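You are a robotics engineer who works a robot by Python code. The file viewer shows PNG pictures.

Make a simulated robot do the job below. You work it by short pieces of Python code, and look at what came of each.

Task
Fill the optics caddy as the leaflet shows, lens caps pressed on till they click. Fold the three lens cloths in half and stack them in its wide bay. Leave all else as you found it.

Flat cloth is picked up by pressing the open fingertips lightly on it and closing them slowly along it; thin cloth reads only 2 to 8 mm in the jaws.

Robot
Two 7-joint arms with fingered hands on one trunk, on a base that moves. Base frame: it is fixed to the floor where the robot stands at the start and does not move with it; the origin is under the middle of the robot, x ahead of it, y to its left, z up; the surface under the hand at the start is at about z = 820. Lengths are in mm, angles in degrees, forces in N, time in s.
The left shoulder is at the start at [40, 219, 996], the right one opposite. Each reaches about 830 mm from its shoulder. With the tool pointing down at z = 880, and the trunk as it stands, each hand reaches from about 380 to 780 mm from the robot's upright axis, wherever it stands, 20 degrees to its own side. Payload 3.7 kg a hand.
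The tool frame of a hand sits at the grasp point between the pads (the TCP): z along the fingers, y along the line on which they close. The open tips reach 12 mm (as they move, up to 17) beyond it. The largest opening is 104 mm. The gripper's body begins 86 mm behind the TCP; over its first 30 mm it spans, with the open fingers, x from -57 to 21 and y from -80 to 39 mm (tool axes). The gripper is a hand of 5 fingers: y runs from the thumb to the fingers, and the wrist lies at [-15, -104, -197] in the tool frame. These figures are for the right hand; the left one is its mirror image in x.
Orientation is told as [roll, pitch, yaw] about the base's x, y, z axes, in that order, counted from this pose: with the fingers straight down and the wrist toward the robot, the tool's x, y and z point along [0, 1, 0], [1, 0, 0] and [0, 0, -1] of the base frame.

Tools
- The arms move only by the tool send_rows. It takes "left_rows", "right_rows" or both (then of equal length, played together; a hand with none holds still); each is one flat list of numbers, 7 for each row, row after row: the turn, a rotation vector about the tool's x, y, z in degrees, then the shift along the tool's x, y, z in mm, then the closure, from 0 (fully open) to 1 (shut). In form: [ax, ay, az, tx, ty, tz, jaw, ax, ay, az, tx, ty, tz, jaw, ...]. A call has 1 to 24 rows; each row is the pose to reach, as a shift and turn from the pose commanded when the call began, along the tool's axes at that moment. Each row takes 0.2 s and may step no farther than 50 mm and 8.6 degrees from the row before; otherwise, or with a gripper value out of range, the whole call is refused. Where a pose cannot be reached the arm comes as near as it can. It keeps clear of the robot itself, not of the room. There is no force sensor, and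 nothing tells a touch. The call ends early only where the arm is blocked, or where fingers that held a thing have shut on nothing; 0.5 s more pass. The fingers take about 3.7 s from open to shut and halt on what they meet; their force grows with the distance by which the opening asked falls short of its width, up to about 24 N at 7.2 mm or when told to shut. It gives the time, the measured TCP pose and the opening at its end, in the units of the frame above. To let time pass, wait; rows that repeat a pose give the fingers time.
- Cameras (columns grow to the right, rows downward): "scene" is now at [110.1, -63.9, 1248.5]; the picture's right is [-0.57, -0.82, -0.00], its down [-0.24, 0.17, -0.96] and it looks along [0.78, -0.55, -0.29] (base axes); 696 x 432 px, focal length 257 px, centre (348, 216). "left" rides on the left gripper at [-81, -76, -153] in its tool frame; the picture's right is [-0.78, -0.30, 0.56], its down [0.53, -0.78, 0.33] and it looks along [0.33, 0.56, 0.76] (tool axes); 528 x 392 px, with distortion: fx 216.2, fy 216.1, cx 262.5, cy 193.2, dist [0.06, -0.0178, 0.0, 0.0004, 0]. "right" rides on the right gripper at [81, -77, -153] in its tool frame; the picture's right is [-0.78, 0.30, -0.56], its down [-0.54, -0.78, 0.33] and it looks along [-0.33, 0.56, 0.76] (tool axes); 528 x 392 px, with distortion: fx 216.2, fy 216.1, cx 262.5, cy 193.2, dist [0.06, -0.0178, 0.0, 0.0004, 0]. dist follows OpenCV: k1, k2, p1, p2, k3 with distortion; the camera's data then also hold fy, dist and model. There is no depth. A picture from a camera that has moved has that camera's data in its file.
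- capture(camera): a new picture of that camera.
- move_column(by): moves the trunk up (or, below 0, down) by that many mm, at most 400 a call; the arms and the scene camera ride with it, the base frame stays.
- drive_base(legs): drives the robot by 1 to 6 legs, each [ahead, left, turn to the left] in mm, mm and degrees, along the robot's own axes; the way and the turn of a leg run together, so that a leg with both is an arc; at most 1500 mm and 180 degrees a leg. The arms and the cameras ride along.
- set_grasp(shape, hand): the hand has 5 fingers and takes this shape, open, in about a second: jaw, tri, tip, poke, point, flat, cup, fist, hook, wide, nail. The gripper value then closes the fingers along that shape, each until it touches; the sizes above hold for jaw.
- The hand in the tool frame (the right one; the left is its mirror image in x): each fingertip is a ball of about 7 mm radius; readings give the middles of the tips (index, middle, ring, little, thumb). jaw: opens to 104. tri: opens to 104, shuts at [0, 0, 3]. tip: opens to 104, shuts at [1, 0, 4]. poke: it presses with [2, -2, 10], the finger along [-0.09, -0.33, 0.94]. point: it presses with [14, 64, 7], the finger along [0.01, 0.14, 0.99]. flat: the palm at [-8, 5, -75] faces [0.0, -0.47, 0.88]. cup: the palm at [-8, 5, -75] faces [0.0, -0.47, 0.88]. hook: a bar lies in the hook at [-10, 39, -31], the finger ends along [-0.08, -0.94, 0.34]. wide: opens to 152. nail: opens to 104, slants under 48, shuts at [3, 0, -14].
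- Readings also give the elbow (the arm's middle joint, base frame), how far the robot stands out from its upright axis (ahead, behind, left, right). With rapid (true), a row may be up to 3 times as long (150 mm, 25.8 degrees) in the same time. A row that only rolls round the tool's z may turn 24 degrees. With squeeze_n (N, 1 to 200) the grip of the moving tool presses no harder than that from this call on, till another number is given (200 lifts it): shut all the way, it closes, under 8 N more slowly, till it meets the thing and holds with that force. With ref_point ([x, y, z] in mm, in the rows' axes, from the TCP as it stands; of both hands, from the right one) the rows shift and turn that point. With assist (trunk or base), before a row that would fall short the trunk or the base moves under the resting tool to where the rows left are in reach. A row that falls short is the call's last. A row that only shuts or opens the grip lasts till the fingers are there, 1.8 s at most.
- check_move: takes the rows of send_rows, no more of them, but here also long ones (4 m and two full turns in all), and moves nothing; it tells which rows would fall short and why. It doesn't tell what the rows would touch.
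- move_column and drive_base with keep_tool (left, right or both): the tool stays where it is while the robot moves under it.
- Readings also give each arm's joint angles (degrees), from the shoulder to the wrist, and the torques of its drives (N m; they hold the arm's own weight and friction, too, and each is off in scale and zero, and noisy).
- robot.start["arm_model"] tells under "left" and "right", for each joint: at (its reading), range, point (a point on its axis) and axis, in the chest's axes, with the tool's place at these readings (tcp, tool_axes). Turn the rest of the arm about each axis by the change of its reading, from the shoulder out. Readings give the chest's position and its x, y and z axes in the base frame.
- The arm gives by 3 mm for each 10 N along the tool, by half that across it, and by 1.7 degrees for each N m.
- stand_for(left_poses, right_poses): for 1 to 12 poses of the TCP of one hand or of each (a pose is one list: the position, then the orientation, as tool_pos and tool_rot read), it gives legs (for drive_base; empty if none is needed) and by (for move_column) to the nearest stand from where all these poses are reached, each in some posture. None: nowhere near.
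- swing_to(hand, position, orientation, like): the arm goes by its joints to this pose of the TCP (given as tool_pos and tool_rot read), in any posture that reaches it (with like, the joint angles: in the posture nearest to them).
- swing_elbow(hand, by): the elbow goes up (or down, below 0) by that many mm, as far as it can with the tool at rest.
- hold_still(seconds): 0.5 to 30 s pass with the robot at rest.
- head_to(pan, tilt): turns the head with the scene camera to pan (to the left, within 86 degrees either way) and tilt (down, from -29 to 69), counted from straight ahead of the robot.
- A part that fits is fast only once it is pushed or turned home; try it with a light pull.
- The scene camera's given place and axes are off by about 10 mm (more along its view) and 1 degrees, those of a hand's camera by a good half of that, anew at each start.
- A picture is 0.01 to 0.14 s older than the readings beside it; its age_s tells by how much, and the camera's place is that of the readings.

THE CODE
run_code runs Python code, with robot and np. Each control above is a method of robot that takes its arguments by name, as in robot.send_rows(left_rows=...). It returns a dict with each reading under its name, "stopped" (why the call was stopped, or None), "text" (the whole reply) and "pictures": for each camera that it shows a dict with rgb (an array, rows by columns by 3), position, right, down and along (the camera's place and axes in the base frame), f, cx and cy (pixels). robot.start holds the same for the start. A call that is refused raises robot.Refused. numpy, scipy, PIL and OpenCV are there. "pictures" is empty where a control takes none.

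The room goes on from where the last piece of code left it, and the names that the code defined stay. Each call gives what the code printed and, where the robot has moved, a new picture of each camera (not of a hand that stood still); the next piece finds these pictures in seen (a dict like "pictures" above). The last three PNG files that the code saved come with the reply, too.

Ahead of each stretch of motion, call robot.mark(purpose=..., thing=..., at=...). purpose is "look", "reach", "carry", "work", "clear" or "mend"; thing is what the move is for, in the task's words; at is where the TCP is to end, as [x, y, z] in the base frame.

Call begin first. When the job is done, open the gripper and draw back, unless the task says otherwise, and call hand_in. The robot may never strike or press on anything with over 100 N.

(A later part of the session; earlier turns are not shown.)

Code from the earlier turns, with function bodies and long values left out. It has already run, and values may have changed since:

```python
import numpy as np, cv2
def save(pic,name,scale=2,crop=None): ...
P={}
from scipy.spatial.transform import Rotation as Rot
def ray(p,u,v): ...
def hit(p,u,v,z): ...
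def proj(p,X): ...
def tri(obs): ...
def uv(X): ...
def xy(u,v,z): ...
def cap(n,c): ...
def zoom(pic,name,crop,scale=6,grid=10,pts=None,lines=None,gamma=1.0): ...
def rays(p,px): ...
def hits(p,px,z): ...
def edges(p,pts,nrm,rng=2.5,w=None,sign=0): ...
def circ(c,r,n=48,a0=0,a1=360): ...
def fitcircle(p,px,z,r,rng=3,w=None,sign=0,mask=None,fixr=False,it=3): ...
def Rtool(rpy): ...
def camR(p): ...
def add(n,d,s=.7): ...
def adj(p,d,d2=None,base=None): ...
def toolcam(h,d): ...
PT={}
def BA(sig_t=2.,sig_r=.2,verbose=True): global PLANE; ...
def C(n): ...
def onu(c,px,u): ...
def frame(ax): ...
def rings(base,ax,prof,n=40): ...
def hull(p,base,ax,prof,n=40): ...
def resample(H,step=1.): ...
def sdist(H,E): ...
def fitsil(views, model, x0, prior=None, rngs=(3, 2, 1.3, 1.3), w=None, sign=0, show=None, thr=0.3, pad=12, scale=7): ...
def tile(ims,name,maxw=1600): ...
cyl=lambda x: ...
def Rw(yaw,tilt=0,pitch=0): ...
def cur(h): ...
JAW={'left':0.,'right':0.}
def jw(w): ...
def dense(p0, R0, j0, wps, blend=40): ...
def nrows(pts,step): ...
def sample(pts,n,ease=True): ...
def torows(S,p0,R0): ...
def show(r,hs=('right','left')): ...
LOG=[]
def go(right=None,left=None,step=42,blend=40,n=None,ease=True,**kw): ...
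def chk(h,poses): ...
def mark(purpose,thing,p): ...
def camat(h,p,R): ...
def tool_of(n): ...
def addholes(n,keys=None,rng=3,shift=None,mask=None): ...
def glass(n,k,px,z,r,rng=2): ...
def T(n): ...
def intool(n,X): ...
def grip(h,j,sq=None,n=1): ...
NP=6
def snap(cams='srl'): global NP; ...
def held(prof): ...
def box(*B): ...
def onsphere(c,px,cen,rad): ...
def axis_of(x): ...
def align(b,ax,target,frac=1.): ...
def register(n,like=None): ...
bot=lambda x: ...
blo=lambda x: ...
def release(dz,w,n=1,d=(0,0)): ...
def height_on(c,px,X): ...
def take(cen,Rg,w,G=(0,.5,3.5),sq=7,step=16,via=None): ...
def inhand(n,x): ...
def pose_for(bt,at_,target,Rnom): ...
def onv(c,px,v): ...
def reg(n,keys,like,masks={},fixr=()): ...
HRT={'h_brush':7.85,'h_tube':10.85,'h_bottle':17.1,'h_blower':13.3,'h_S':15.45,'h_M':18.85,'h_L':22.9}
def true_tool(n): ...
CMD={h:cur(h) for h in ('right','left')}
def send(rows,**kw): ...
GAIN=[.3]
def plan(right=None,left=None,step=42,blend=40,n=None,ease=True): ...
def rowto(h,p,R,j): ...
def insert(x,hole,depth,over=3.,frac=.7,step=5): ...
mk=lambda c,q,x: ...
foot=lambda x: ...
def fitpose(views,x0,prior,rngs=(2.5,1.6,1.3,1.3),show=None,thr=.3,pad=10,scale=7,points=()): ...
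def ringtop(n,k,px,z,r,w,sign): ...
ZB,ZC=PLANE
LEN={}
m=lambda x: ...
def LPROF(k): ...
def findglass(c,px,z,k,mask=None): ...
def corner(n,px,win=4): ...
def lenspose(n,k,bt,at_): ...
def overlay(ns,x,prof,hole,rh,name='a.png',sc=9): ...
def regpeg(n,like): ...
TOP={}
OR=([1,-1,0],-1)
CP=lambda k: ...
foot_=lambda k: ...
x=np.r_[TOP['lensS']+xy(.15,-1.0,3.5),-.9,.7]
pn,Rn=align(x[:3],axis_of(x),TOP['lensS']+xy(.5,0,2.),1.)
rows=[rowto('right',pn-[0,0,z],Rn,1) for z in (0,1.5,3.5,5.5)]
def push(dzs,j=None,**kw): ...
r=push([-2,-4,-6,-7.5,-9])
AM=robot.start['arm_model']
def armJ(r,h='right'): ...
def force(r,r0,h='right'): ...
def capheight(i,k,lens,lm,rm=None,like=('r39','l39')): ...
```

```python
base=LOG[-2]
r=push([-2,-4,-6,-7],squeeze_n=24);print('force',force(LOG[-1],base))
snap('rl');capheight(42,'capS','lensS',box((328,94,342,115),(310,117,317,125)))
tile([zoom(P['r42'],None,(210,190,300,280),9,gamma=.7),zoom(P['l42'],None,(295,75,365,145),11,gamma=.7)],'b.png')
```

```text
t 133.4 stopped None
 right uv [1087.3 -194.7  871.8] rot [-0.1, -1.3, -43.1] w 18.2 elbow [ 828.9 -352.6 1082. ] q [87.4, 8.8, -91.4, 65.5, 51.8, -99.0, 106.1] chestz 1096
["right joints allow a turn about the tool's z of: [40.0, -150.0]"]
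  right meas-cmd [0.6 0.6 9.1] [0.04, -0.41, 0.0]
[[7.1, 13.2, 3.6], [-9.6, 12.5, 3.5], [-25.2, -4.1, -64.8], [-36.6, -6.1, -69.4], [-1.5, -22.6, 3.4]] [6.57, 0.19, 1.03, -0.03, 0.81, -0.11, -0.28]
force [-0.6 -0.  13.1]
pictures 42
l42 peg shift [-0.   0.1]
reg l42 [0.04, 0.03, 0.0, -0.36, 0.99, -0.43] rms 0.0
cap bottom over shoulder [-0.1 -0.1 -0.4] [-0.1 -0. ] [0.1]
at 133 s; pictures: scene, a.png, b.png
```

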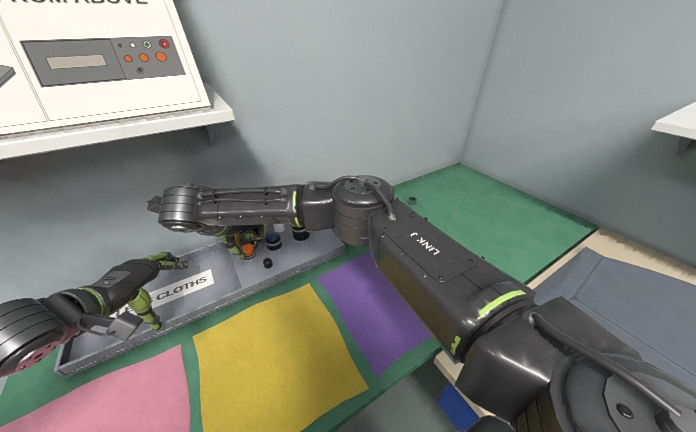

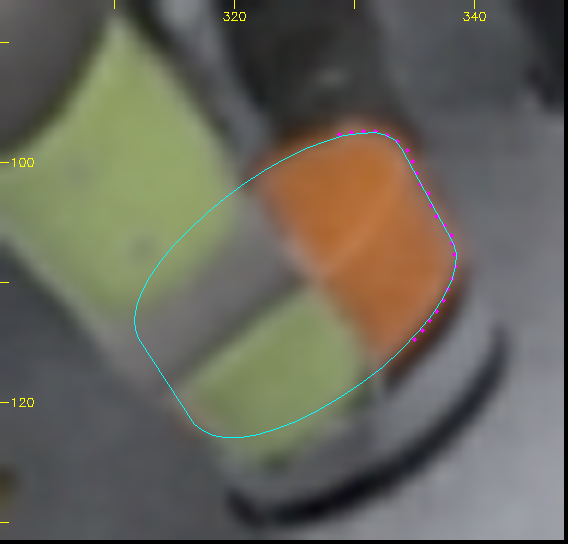

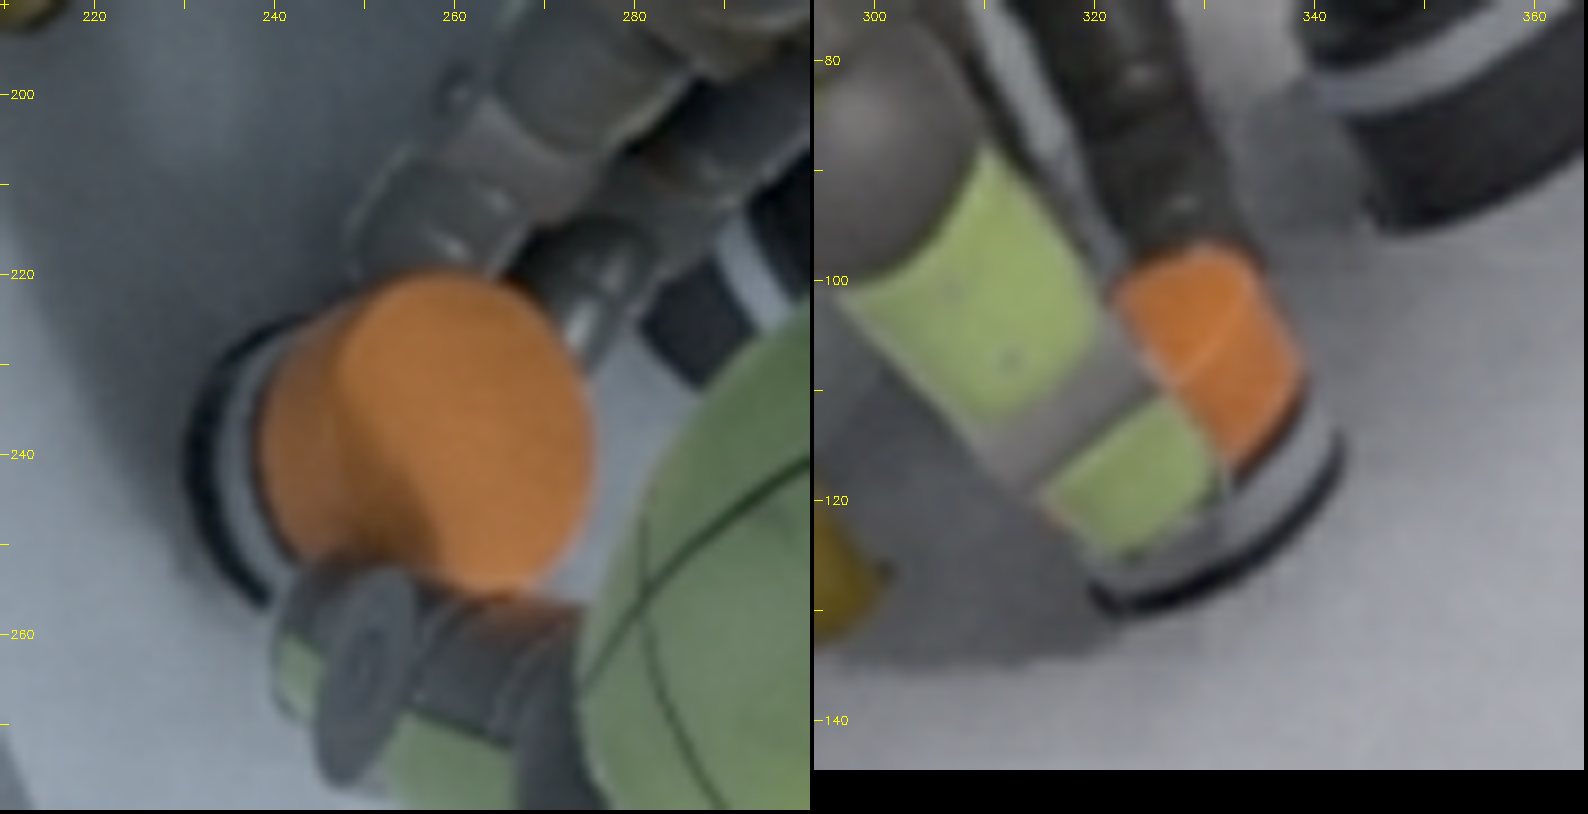

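```python
r=push([4,8.5,11,13.5],squeeze_n=6);print('force',force(LOG[-1],base))
snap('rl')
tile([zoom(P['r43'],None,(210,190,300,280),9,gamma=.7),zoom(P['l43'],None,(295,75,365,145),11,gamma=.7)],'b.png')
```

```text
t 134.7 stopped None
 right uv [1085.9 -194.5  875.7] rot [-0.5, -1.1, -43.1] w 20.5 elbow [ 828.8 -353.4 1090.1] q [89.0, 8.8, -93.0, 66.0, 54.1, -99.0, 106.6] chestz 1096
["right joints allow a turn about the tool's z of: [40.0, -150.0]"]
  right meas-cmd [-0.8  0.8 -0.5] [-0.12, 0.01, -0.01]
[[9.0, 12.7, 3.4], [-8.1, 14.3, 3.8], [-25.2, -4.1, -64.8], [-36.6, -6.1, -69.4], [0.5, -25.1, 3.7]] [14.44, 1.04, 4.28, 0.45, -0.58, -0.41, -0.1]
force [-0.  -0.1 -0.9]
pictures 43
at 135 s; pictures: scene, right, b.png
```

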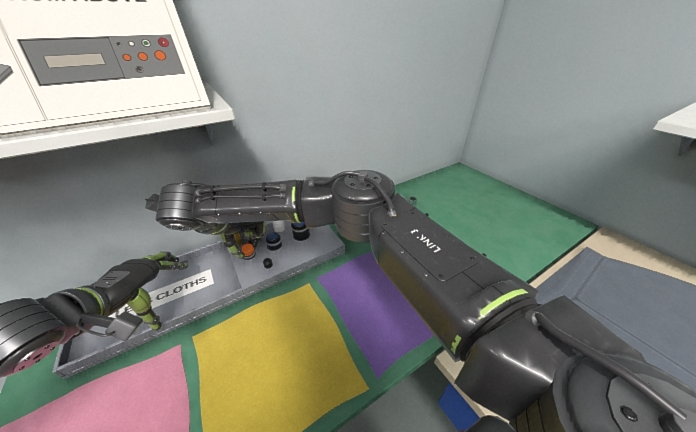

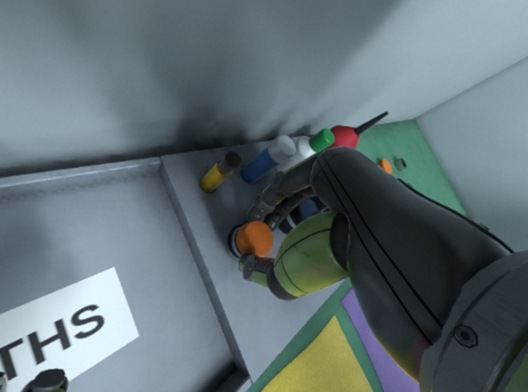

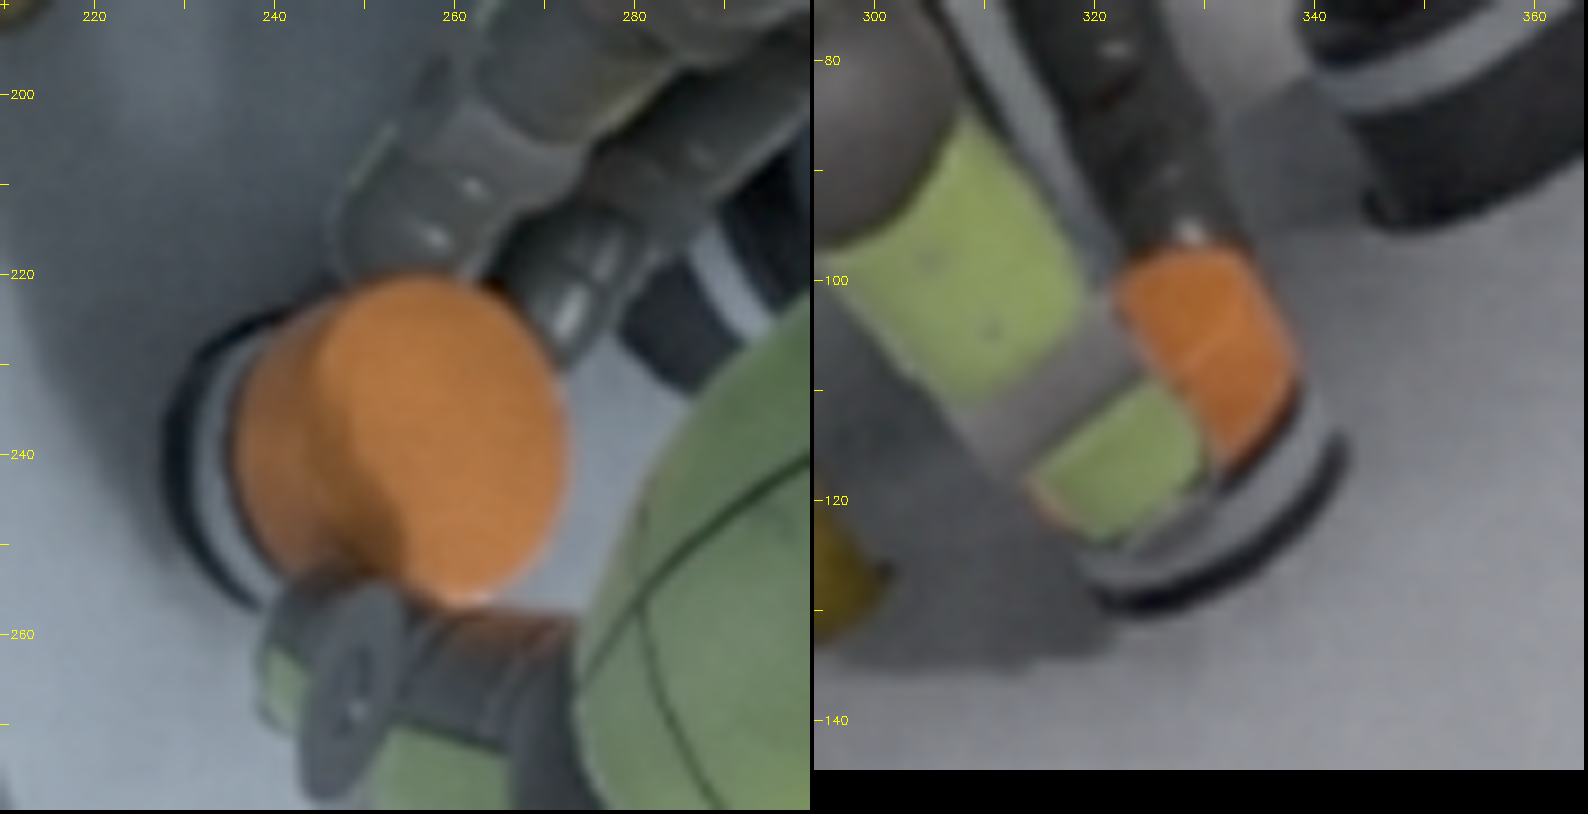

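```python
GAIN[0]=0;p,R=CMD['right']
r=send({'right':np.array([rowto('right',p+xy(.6,0,z),R,1) for z in (2.2,4.5)])});GAIN[0]=.3;print('force',force(LOG[-1],base))
snap('rl')
tile([zoom(P['r44'],None,(210,190,300,280),9,gamma=.7),zoom(P['l44'],None,(295,75,365,145),11,gamma=.7)],'b.png')
```

```text
t 135.7 stopped None
 right uv [1086.6 -195.3  880.8] rot [-0.5, -1.1, -43.1] w 19.8 elbow [ 828.9 -353.3 1092. ] q [89.4, 8.9, -92.7, 66.1, 54.3, -99.3, 106.2] chestz 1096
["right joints allow a turn about the tool's z of: [40.0, -150.0]"]
  right meas-cmd [-0.7 -0.   0.1] [-0.12, 0.01, -0.01]
force [ 0.5 -0.3 -1.3]
pictures 44
at 136 s; pictures: scene, right, b.png
```

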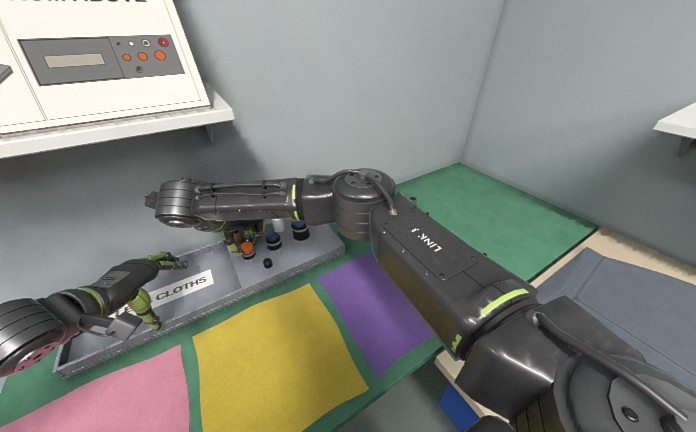

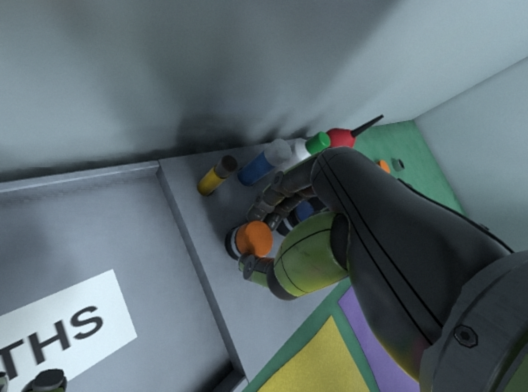

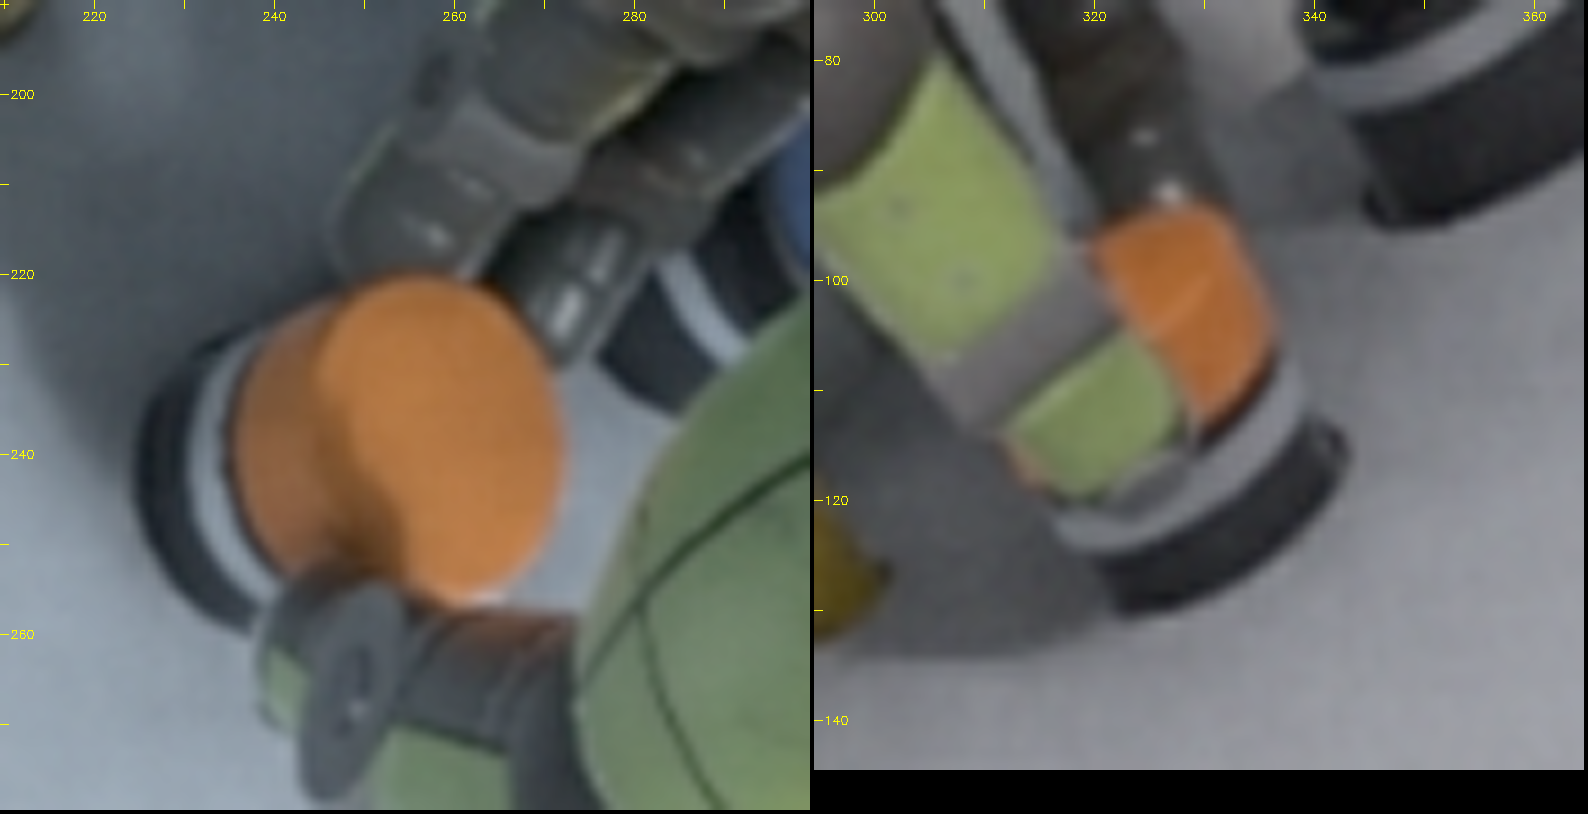

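```python
r=release(6,42)
p,R=CMD['right'];t=PT['capM'];Rg=Rw(-42,0,2)
pre=np.array([t[0],t[1],868]);mark('reach','middle lens cap',np.array([t[0],t[1],ZB+12]))
wps=[(p+[0,0,30],None,None),(xy(1035,-250,918),None,None),(xy(1028,-400,922),Rg,jw(56)),(pre+xy(-10,25,22),None,None),(pre,None,None)]
r=go(right=wps,blend=22,step=38)
snap();zoom(P['r45'],'a.png',(150,150,330,310),5);zoom(P['l45'],'b.png',(280,0,430,150),7)
```

```text
t 137.2 stopped None
 right uv [1086.8 -195.3  874.8] rot [-0.5, -1.1, -43.1] w 42.2 elbow [ 829.  -352.4 1089. ] q [88.8, 8.8, -92.9, 65.7, 53.9, -98.8, 106.4] chestz 1096
["right joints allow a turn about the tool's z of: [40.0, -150.0]"]
  right meas-cmd [-0.5  0.   0.1] [-0.12, 0.01, -0.01]
t 141.0 stopped None
 right uv [1079.4 -638.7  866.3] rot [-0.1, -2.1, -33.4] w 54.8 elbow [ 692.2 -584.6 1093.8] q [89.8, 58.9, -96.9, 65.4, 59.8, -59.5, 59.0] chestz 1096
["right joints allow a turn about the tool's z of: [60.0, -70.0]"]
  right meas-cmd [-0.5 -1.2 -1.7] [-0.14, -0.03, 0.1]
pictures 45
at 141 s; pictures: scene, right, a.png, b.png
```

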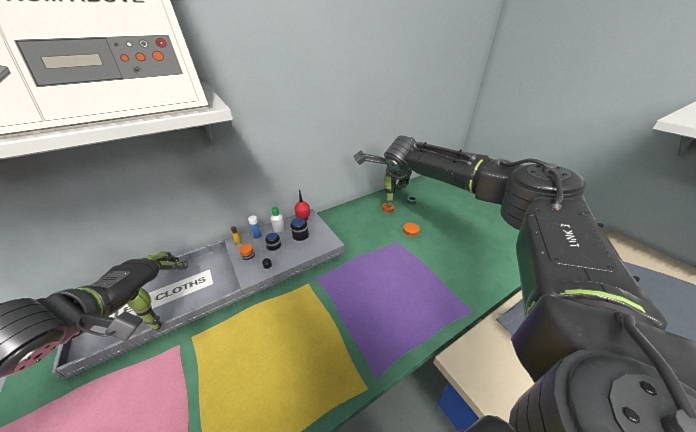

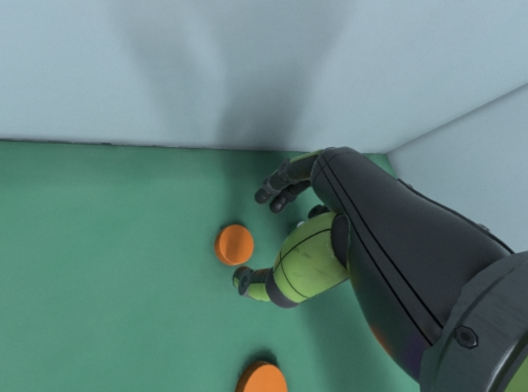

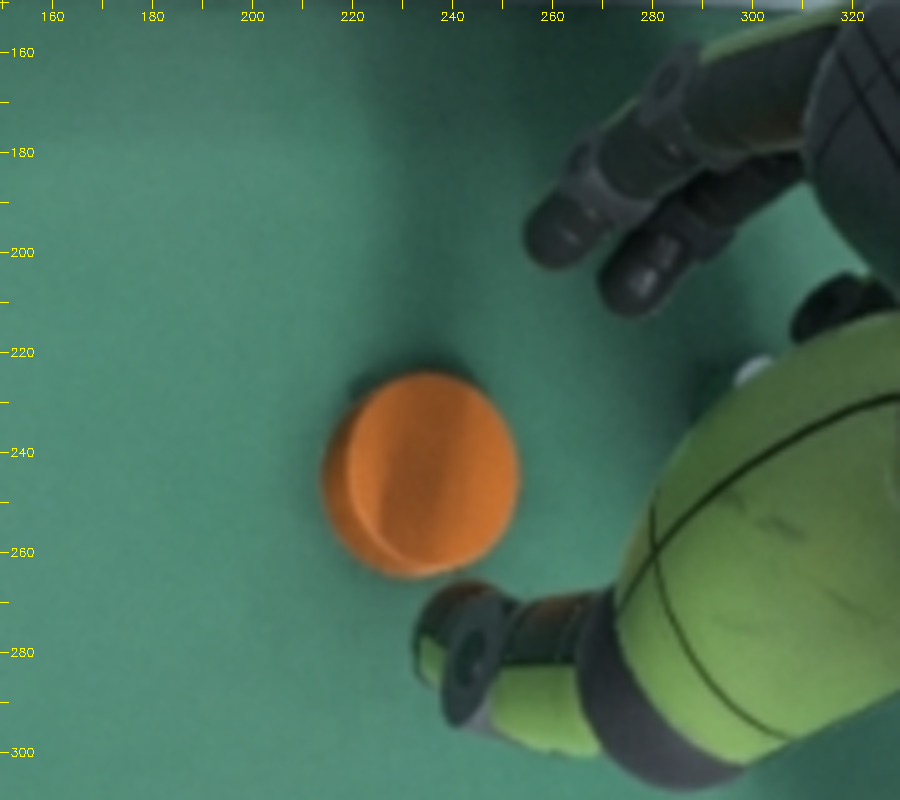

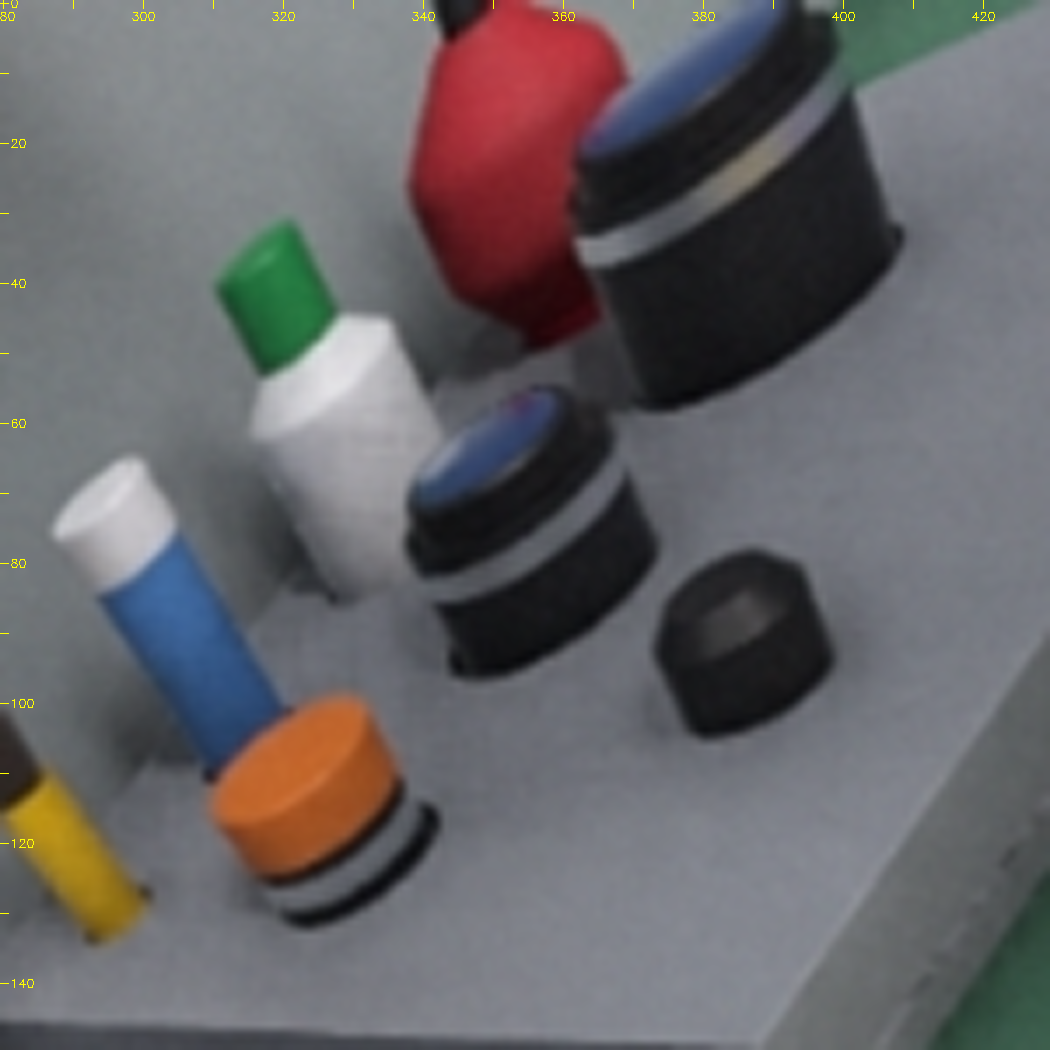

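```python
x,res=fitpose([(T(n),None,lambda x:[(x[5],0),(x[5],x[6])],*OR) for n in ('r45','r24','r25','r20')],[*PT['capM'][:2],ZB,0,0,18.5,11.8],[3,3,3,.02,.02,1,2]);print(uv(x[:3]),x[5:],res)
LEN['capM']=dict(r=x[5],H=x[6])
xc,res=fitpose([(T('r45'),None,CP('capM'),*OR)],x[:5],[3,3,.5,.02,.02]);print(uv(xc[:3]),res)
assert 816.5<xc[2]<821
r=take(xc[:3]+[0,0,8.4],Rg,50,G=(0,-2,3.5),sq=16,step=13)
snap('r');n='r%d'%NP
capmask=box((222,224,240,252),(271,232,284,250),(262,250,275,258))
x,res=fitpose([(T(n),capmask,CP('capM'),*OR)],[*(xc[:3]-1.5*Rg[:,1]*[1,1,0]),0,0],[3,3,.05,.05,.05],show='a.png',scale=10,pad=16);print(uv(x[:3]),res)
bt,at_=inhand(n,x);print(bt,at_*57.3)
```

```text
[1079.4 -637.   817.7] [18.5 11.9] [-0.05, 0.1, -0.06, -0.19]
[1079.  -636.9  817.7] [-0.02]
t 144.2 stopped None
 right uv [1079.2 -637.9  831.3] rot [0.4, -1.8, -33.4] w 27.1 elbow [ 696.7 -581.6 1079. ] q [85.3, 57.9, -96.7, 63.2, 59.2, -55.3, 60.5] chestz 1096
["right joints allow a turn about the tool's z of: [60.0, -70.0]"]
  right meas-cmd [-1.2  0.2  1.7] [0.44, -0.05, 0.11]
aim [1080.4 -638.2  829.6] [[8.2, 15.2, 4.3], [-9.4, 14.9, 2.7], [-24.8, -6.8, -59.9], [-36.3, -7.6, -65.6], [-1.0, -29.2, 3.4]]
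pictures 46
[1076.7 -634.2  817.7] [0.13]
[ 0.6 -5.6 13.5] [  0.4   1.7 -57.3]
at 144 s; pictures: scene, right, a.png
```

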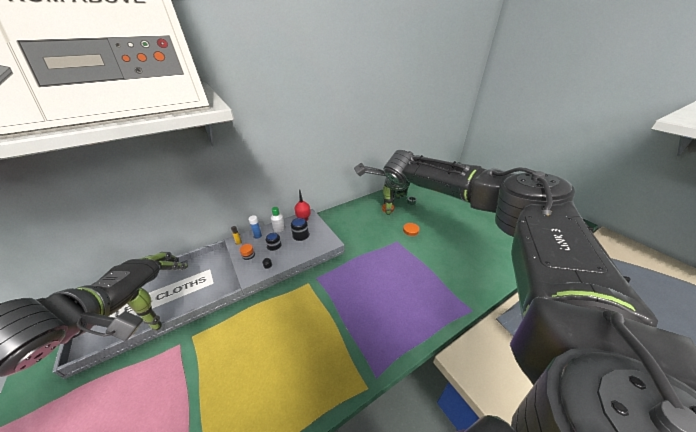

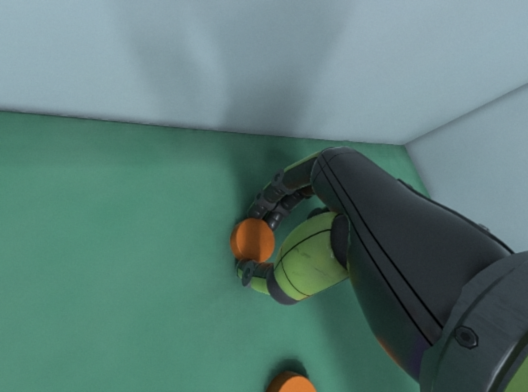

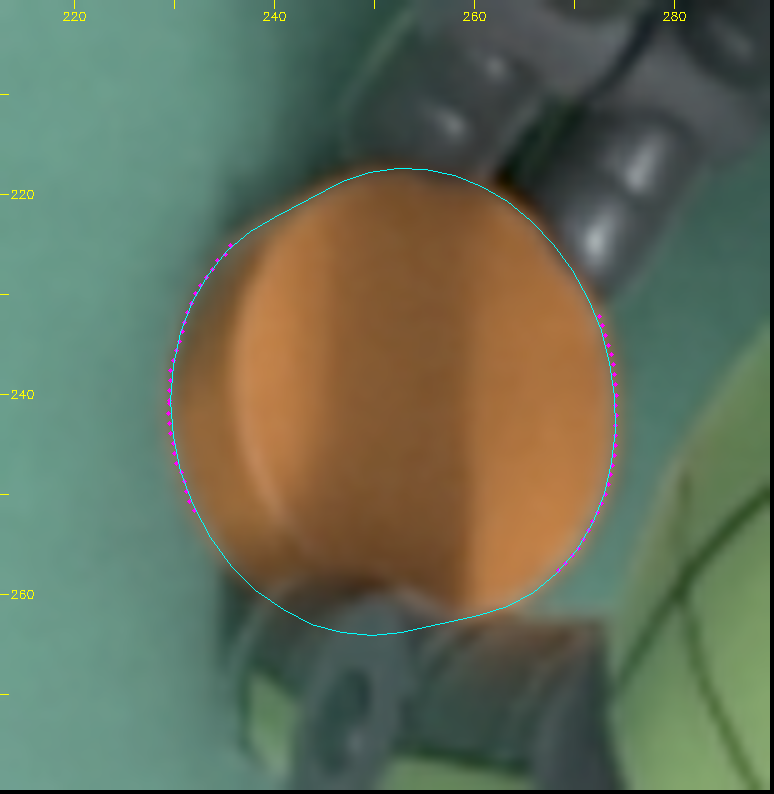

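```python
pn,Rn=pose_for(bt,at_,TOP['lensM']+[0,0,3.5],Rw(-58,0,2));print(uv(pn))
p,R=CMD['right']
wps=[(p+xy(-6,0,35),None,None),(xy(1035,-500,915),None,None),(xy(1022,-360,930),Rn,None),(xy(1055,-275,922),None,None),(pn+xy(-4,0,10),Rn,None),(pn,Rn,None)]
mark('carry','middle lens cap',pn-[0,0,10])
r=go(right=wps,blend=24,step=36);print(r['right_fingertips'])
snap();tile([zoom(P['r47'],None,(205,190,300,280),9,gamma=.7),zoom(P['l47'],None,(315,25,390,105),10,gamma=.7),zoom(P['s47'],None,(245,205,305,260),10,gamma=.7)],'b.png')
```

```text
[1086.  -263.7  899. ]
t 147.6 stopped None
 right uv [1086.3 -263.   897.7] rot [0.2, -1.6, -49.6] w 23.8 elbow [ 820.6 -401.8 1105.8] q [92.5, 17.7, -94.2, 71.4, 56.9, -100.8, 108.8] chestz 1093
["right joints allow a turn about the tool's z of: [50.0, -160.0]"]
  right meas-cmd [ 0.3  0.7 -1.3] [-0.06, 0.24, -0.09]
[[10.1, 16.0, 4.6], [-7.9, 15.4, 4.9], [-24.8, -4.0, -64.6], [-36.9, -5.4, -70.4], [-0.1, -29.3, 3.2]]
pictures 47
at 148 s; pictures: scene, right, b.png
```

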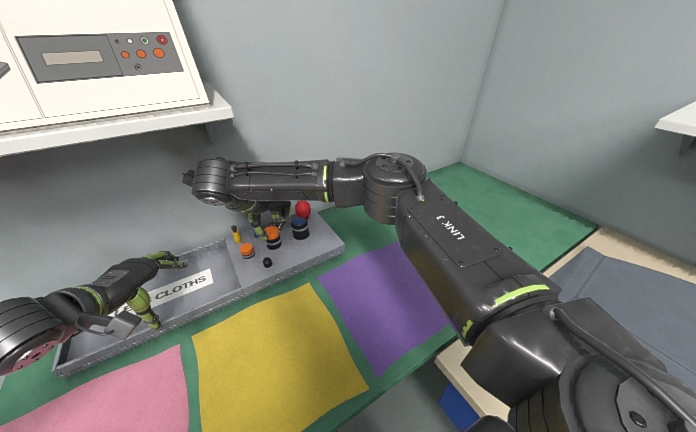

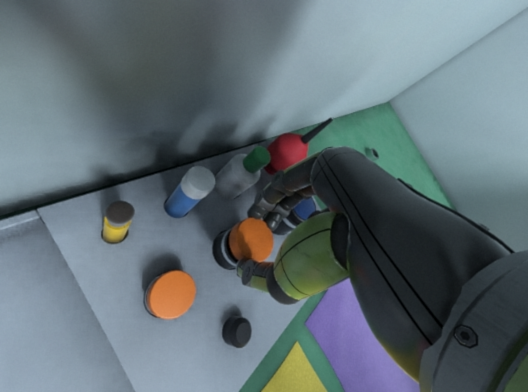

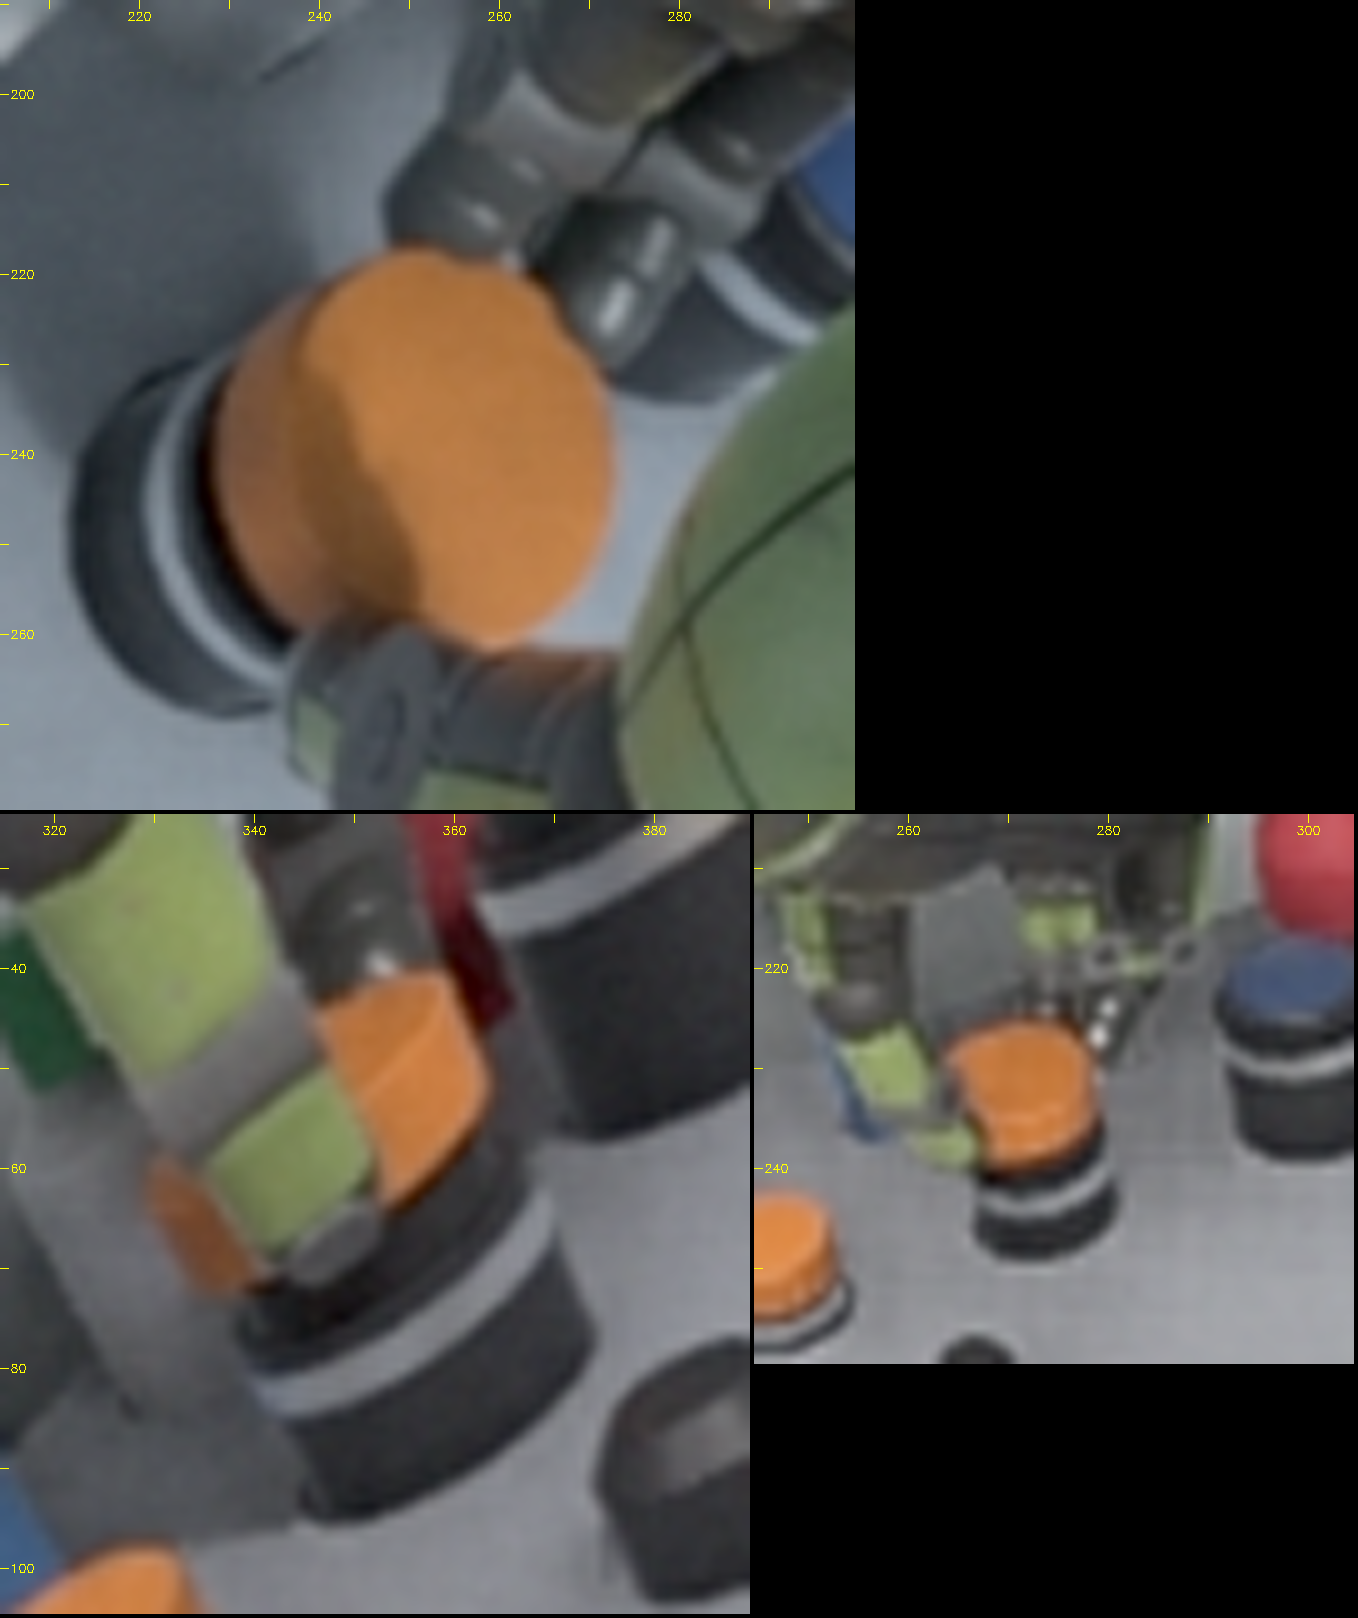

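```python
regpeg('r47','r30');reg('r47',['h_M'],'r47',{'h_M':lambda q:(q[:,1]>238)&(q[:,0]<229)})
regpeg('l47','l30');regpeg('s47','s13')
p,R=true_tool('r47');x=np.r_[p+R@bt,np.degrees(uv(R@at_)[:2])];print('by in-hand',uv(x[:3]-TOP['lensM']),x[3:])
CPb=lambda k,e:[(LEN[k]['r']+e,-e),(LEN[k]['r']+e,LEN[k]['H']+e)]
x2,res=fitpose([(C('r47'),box((222,219,246,254),(270,233,284,250),(262,250,275,259)),CP('capM'),*OR),(C('l47'),box((354,38,368,63),(325,60,339,76)),CPb('capM',.3),*OR),(C('s47'),box((268,228,284,243)),CP('capM'),*OR)],x,[3,3,3,3,3],show='a.png',scale=9);print('fit',uv(x2[:3]-TOP['lensM']),x2[3:],res)
def capview(ns,x,ck,lk,hk):
    ims=[]
    for n in ns:
        h=hull(C(n),x[:3],axis_of(x),CP(ck));L=LEN[lk];b=foot_(lk)
        ims.append(zoom(C(n),None,(*(h.min(0)-20),*(h.max(0)+22)),8,gamma=.55,lines=[h,proj(C(n),circ(b+[0,0,L['hs']],L['r'])),proj(C(n),circ(b+[0,0,L['hs']],L['rn'])),proj(C(n),circ(PT[hk],HRT[hk]))]))
    tile(ims,'b.png')
capview(('r47','l47'),x2,'capM','lensM','h_M')
```

```text
r47 peg shift [0.1 0.3]
reg r47 [-0.03, -0.01, -0.0, 0.03, -0.11, 0.76] rms 0.0
reg r47 [-0.04, -0.02, -0.02, 0.13, -0.03, 1.04] rms 0.06
['h_M d37.7 res0.08 n16']
reg r47 [-0.05, -0.03, -0.03, 0.17, 0.03, 1.18] rms 0.06
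l47 peg shift [ 0.1 -0.1]
reg l47 [0.04, 0.02, 0.01, -0.31, 1.04, -0.4] rms 0.0
s47 peg shift [ 0.1 -0. ]
reg s47 [0.0, -0.0, -0.02, 0.22, -0.11, -0.02] rms 0.01
by in-hand [1.  0.3 3.4] [ 0.2 -0. ]
fit [1.7 0.9 2.9] [ 0.1 -0.7] [0.1, -0.3, 0.2]
at 148 s; pictures: a.png, b.png
```

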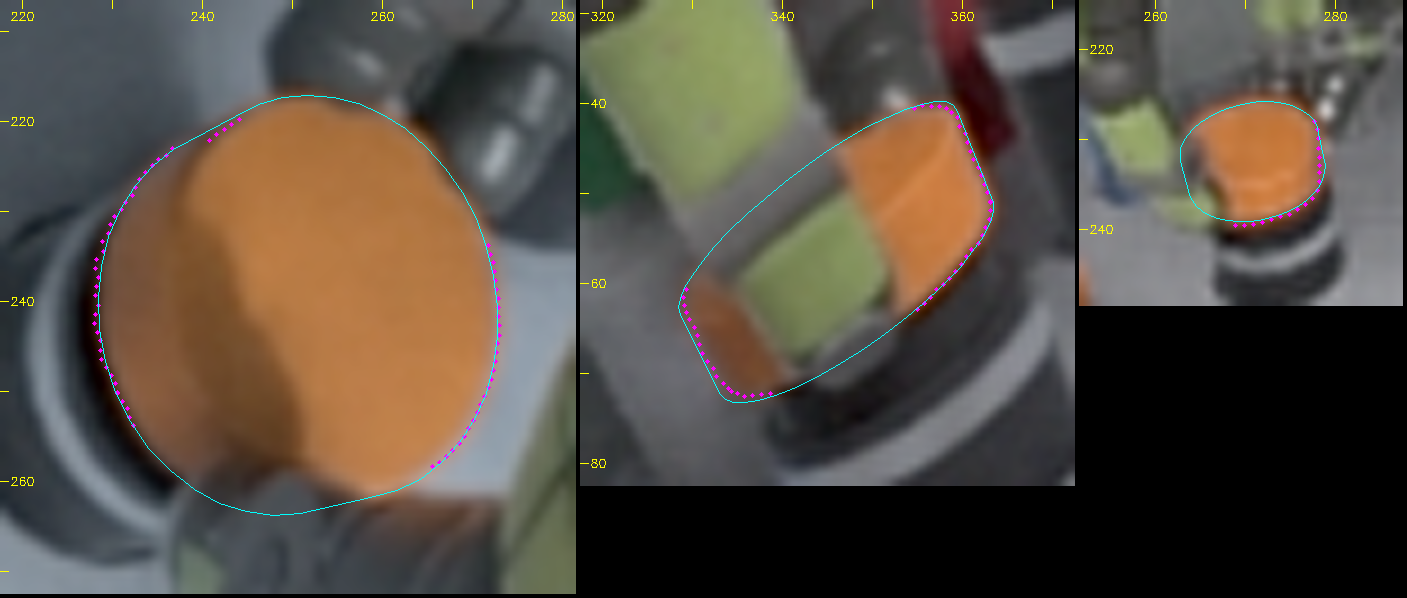

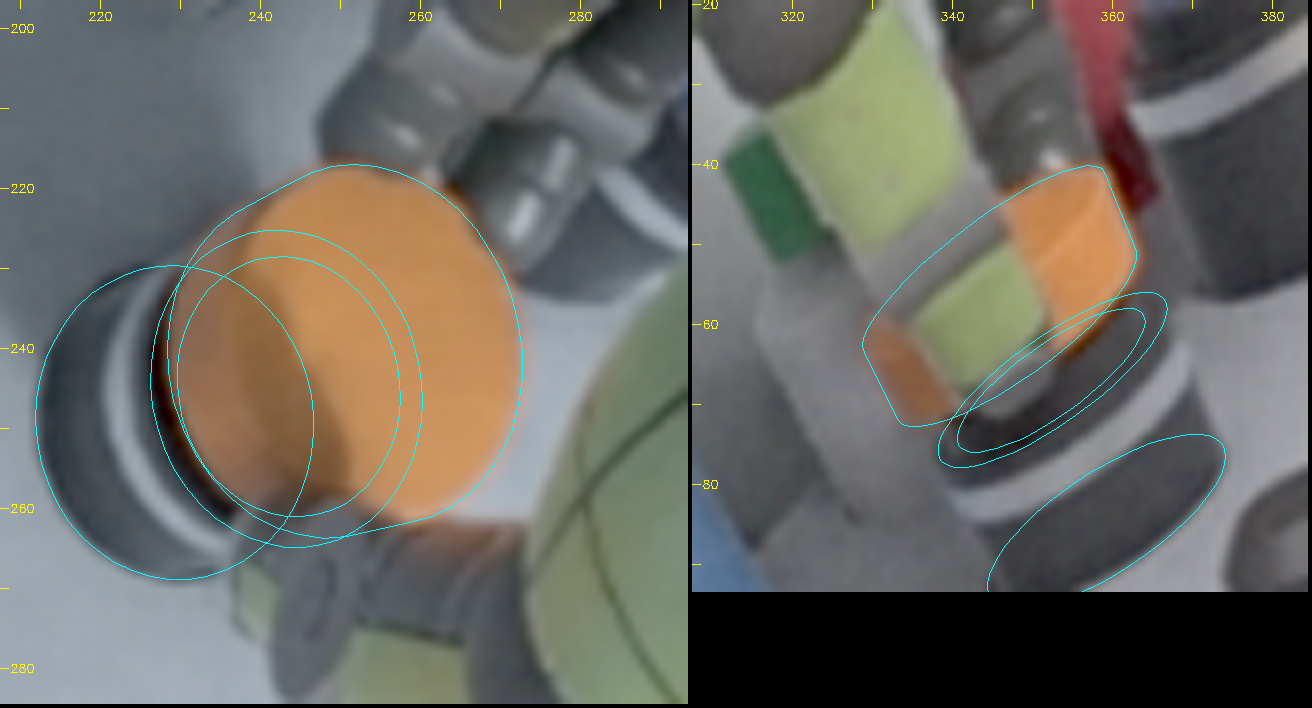

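```python
def startcap(x,lk,bias):
    pn,Rn=align(x[:3],axis_of(x),TOP[lk]+xy(*bias,2.),.7);b=LOG[-1]
    rows=[rowto('right',pn-[0,0,z],Rn,1) for z in (0,1.2,3.3,5.3)];print(uv(pn))
    r=send({'right':np.array(rows)});F=force(LOG[-1],b);print('force',F,'dz',cur('right')[0][2]-(pn[2]-5.3));return F,cur('right')[0][2]-(pn[2]-5.3)
mark('work','middle lens cap',cur('right')[0]-[0,0,10])
F,dz=startcap(x2,'lensM',(.4,.3));base=LOG[-1]
snap('rl')
if F[2]<1.8 and dz<1.2:
    r=push([-2,-4,-7,-10,-13,-16,-17.5],squeeze_n=24);print('force',force(LOG[-1],base))
    snap('rl');capheight(NP,'capM','lensM',box((356,44,372,70),(328,66,341,80)),like=('r47','l47'))
tile([zoom(P['r%d'%NP],None,(205,190,300,280),8,gamma=.7),zoom(P['l48'],None,(320,30,385,100),10,gamma=.7),zoom(P['l%d'%NP],None,(320,30,385,100),10,gamma=.7)],'b.png')
```

```text
[1084.9 -263.6  896.9]
t 148.8 stopped None
 right uv [1085.  -263.6  891.2] rot [0.1, -2.3, -49.6] w 24.1 elbow [ 820.8 -400.7 1101.9] q [91.9, 17.6, -94.7, 71.7, 56.1, -100.7, 109.4] chestz 1093
["right joints allow a turn about the tool's z of: [50.0, -160.0]"]
  right meas-cmd [ 0.  -0.  -0.4] [-0.09, -0.23, -0.0]
force [0.3 0.2 0.2] dz -0.35921204525652684
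pictures 48
t 150.4 stopped None
 right uv [1085.9 -262.8  883.8] rot [0.6, -2.4, -49.7] w 22.1 elbow [ 821.2 -398.7 1099.9] q [91.0, 17.2, -95.7, 70.8, 55.8, -99.1, 110.1] chestz 1096
["right joints allow a turn about the tool's z of: [50.0, -160.0]"]
  right meas-cmd [0.9 0.8 9.8] [0.18, -0.61, -0.08]
[[8.9, 14.8, 3.4], [-10.1, 14.1, 4.2], [-24.8, -4.0, -64.6], [-36.9, -5.4, -70.4], [0.5, -27.3, 3.4]] [6.58, 0.18, 1.34, -0.14, 0.54, 0.49, -0.22]
force [-2.9 -0.9 13.5]
pictures 49
l49 peg shift [-0.1  0.1]
reg l49 [0.03, 0.02, 0.01, -0.34, 0.98, -0.36] rms 0.0
cap bottom over shoulder [0.5 0.8 0.2] [-0.  0.] [-0.03]
at 150 s; pictures: scene, right, a.png, b.png
```

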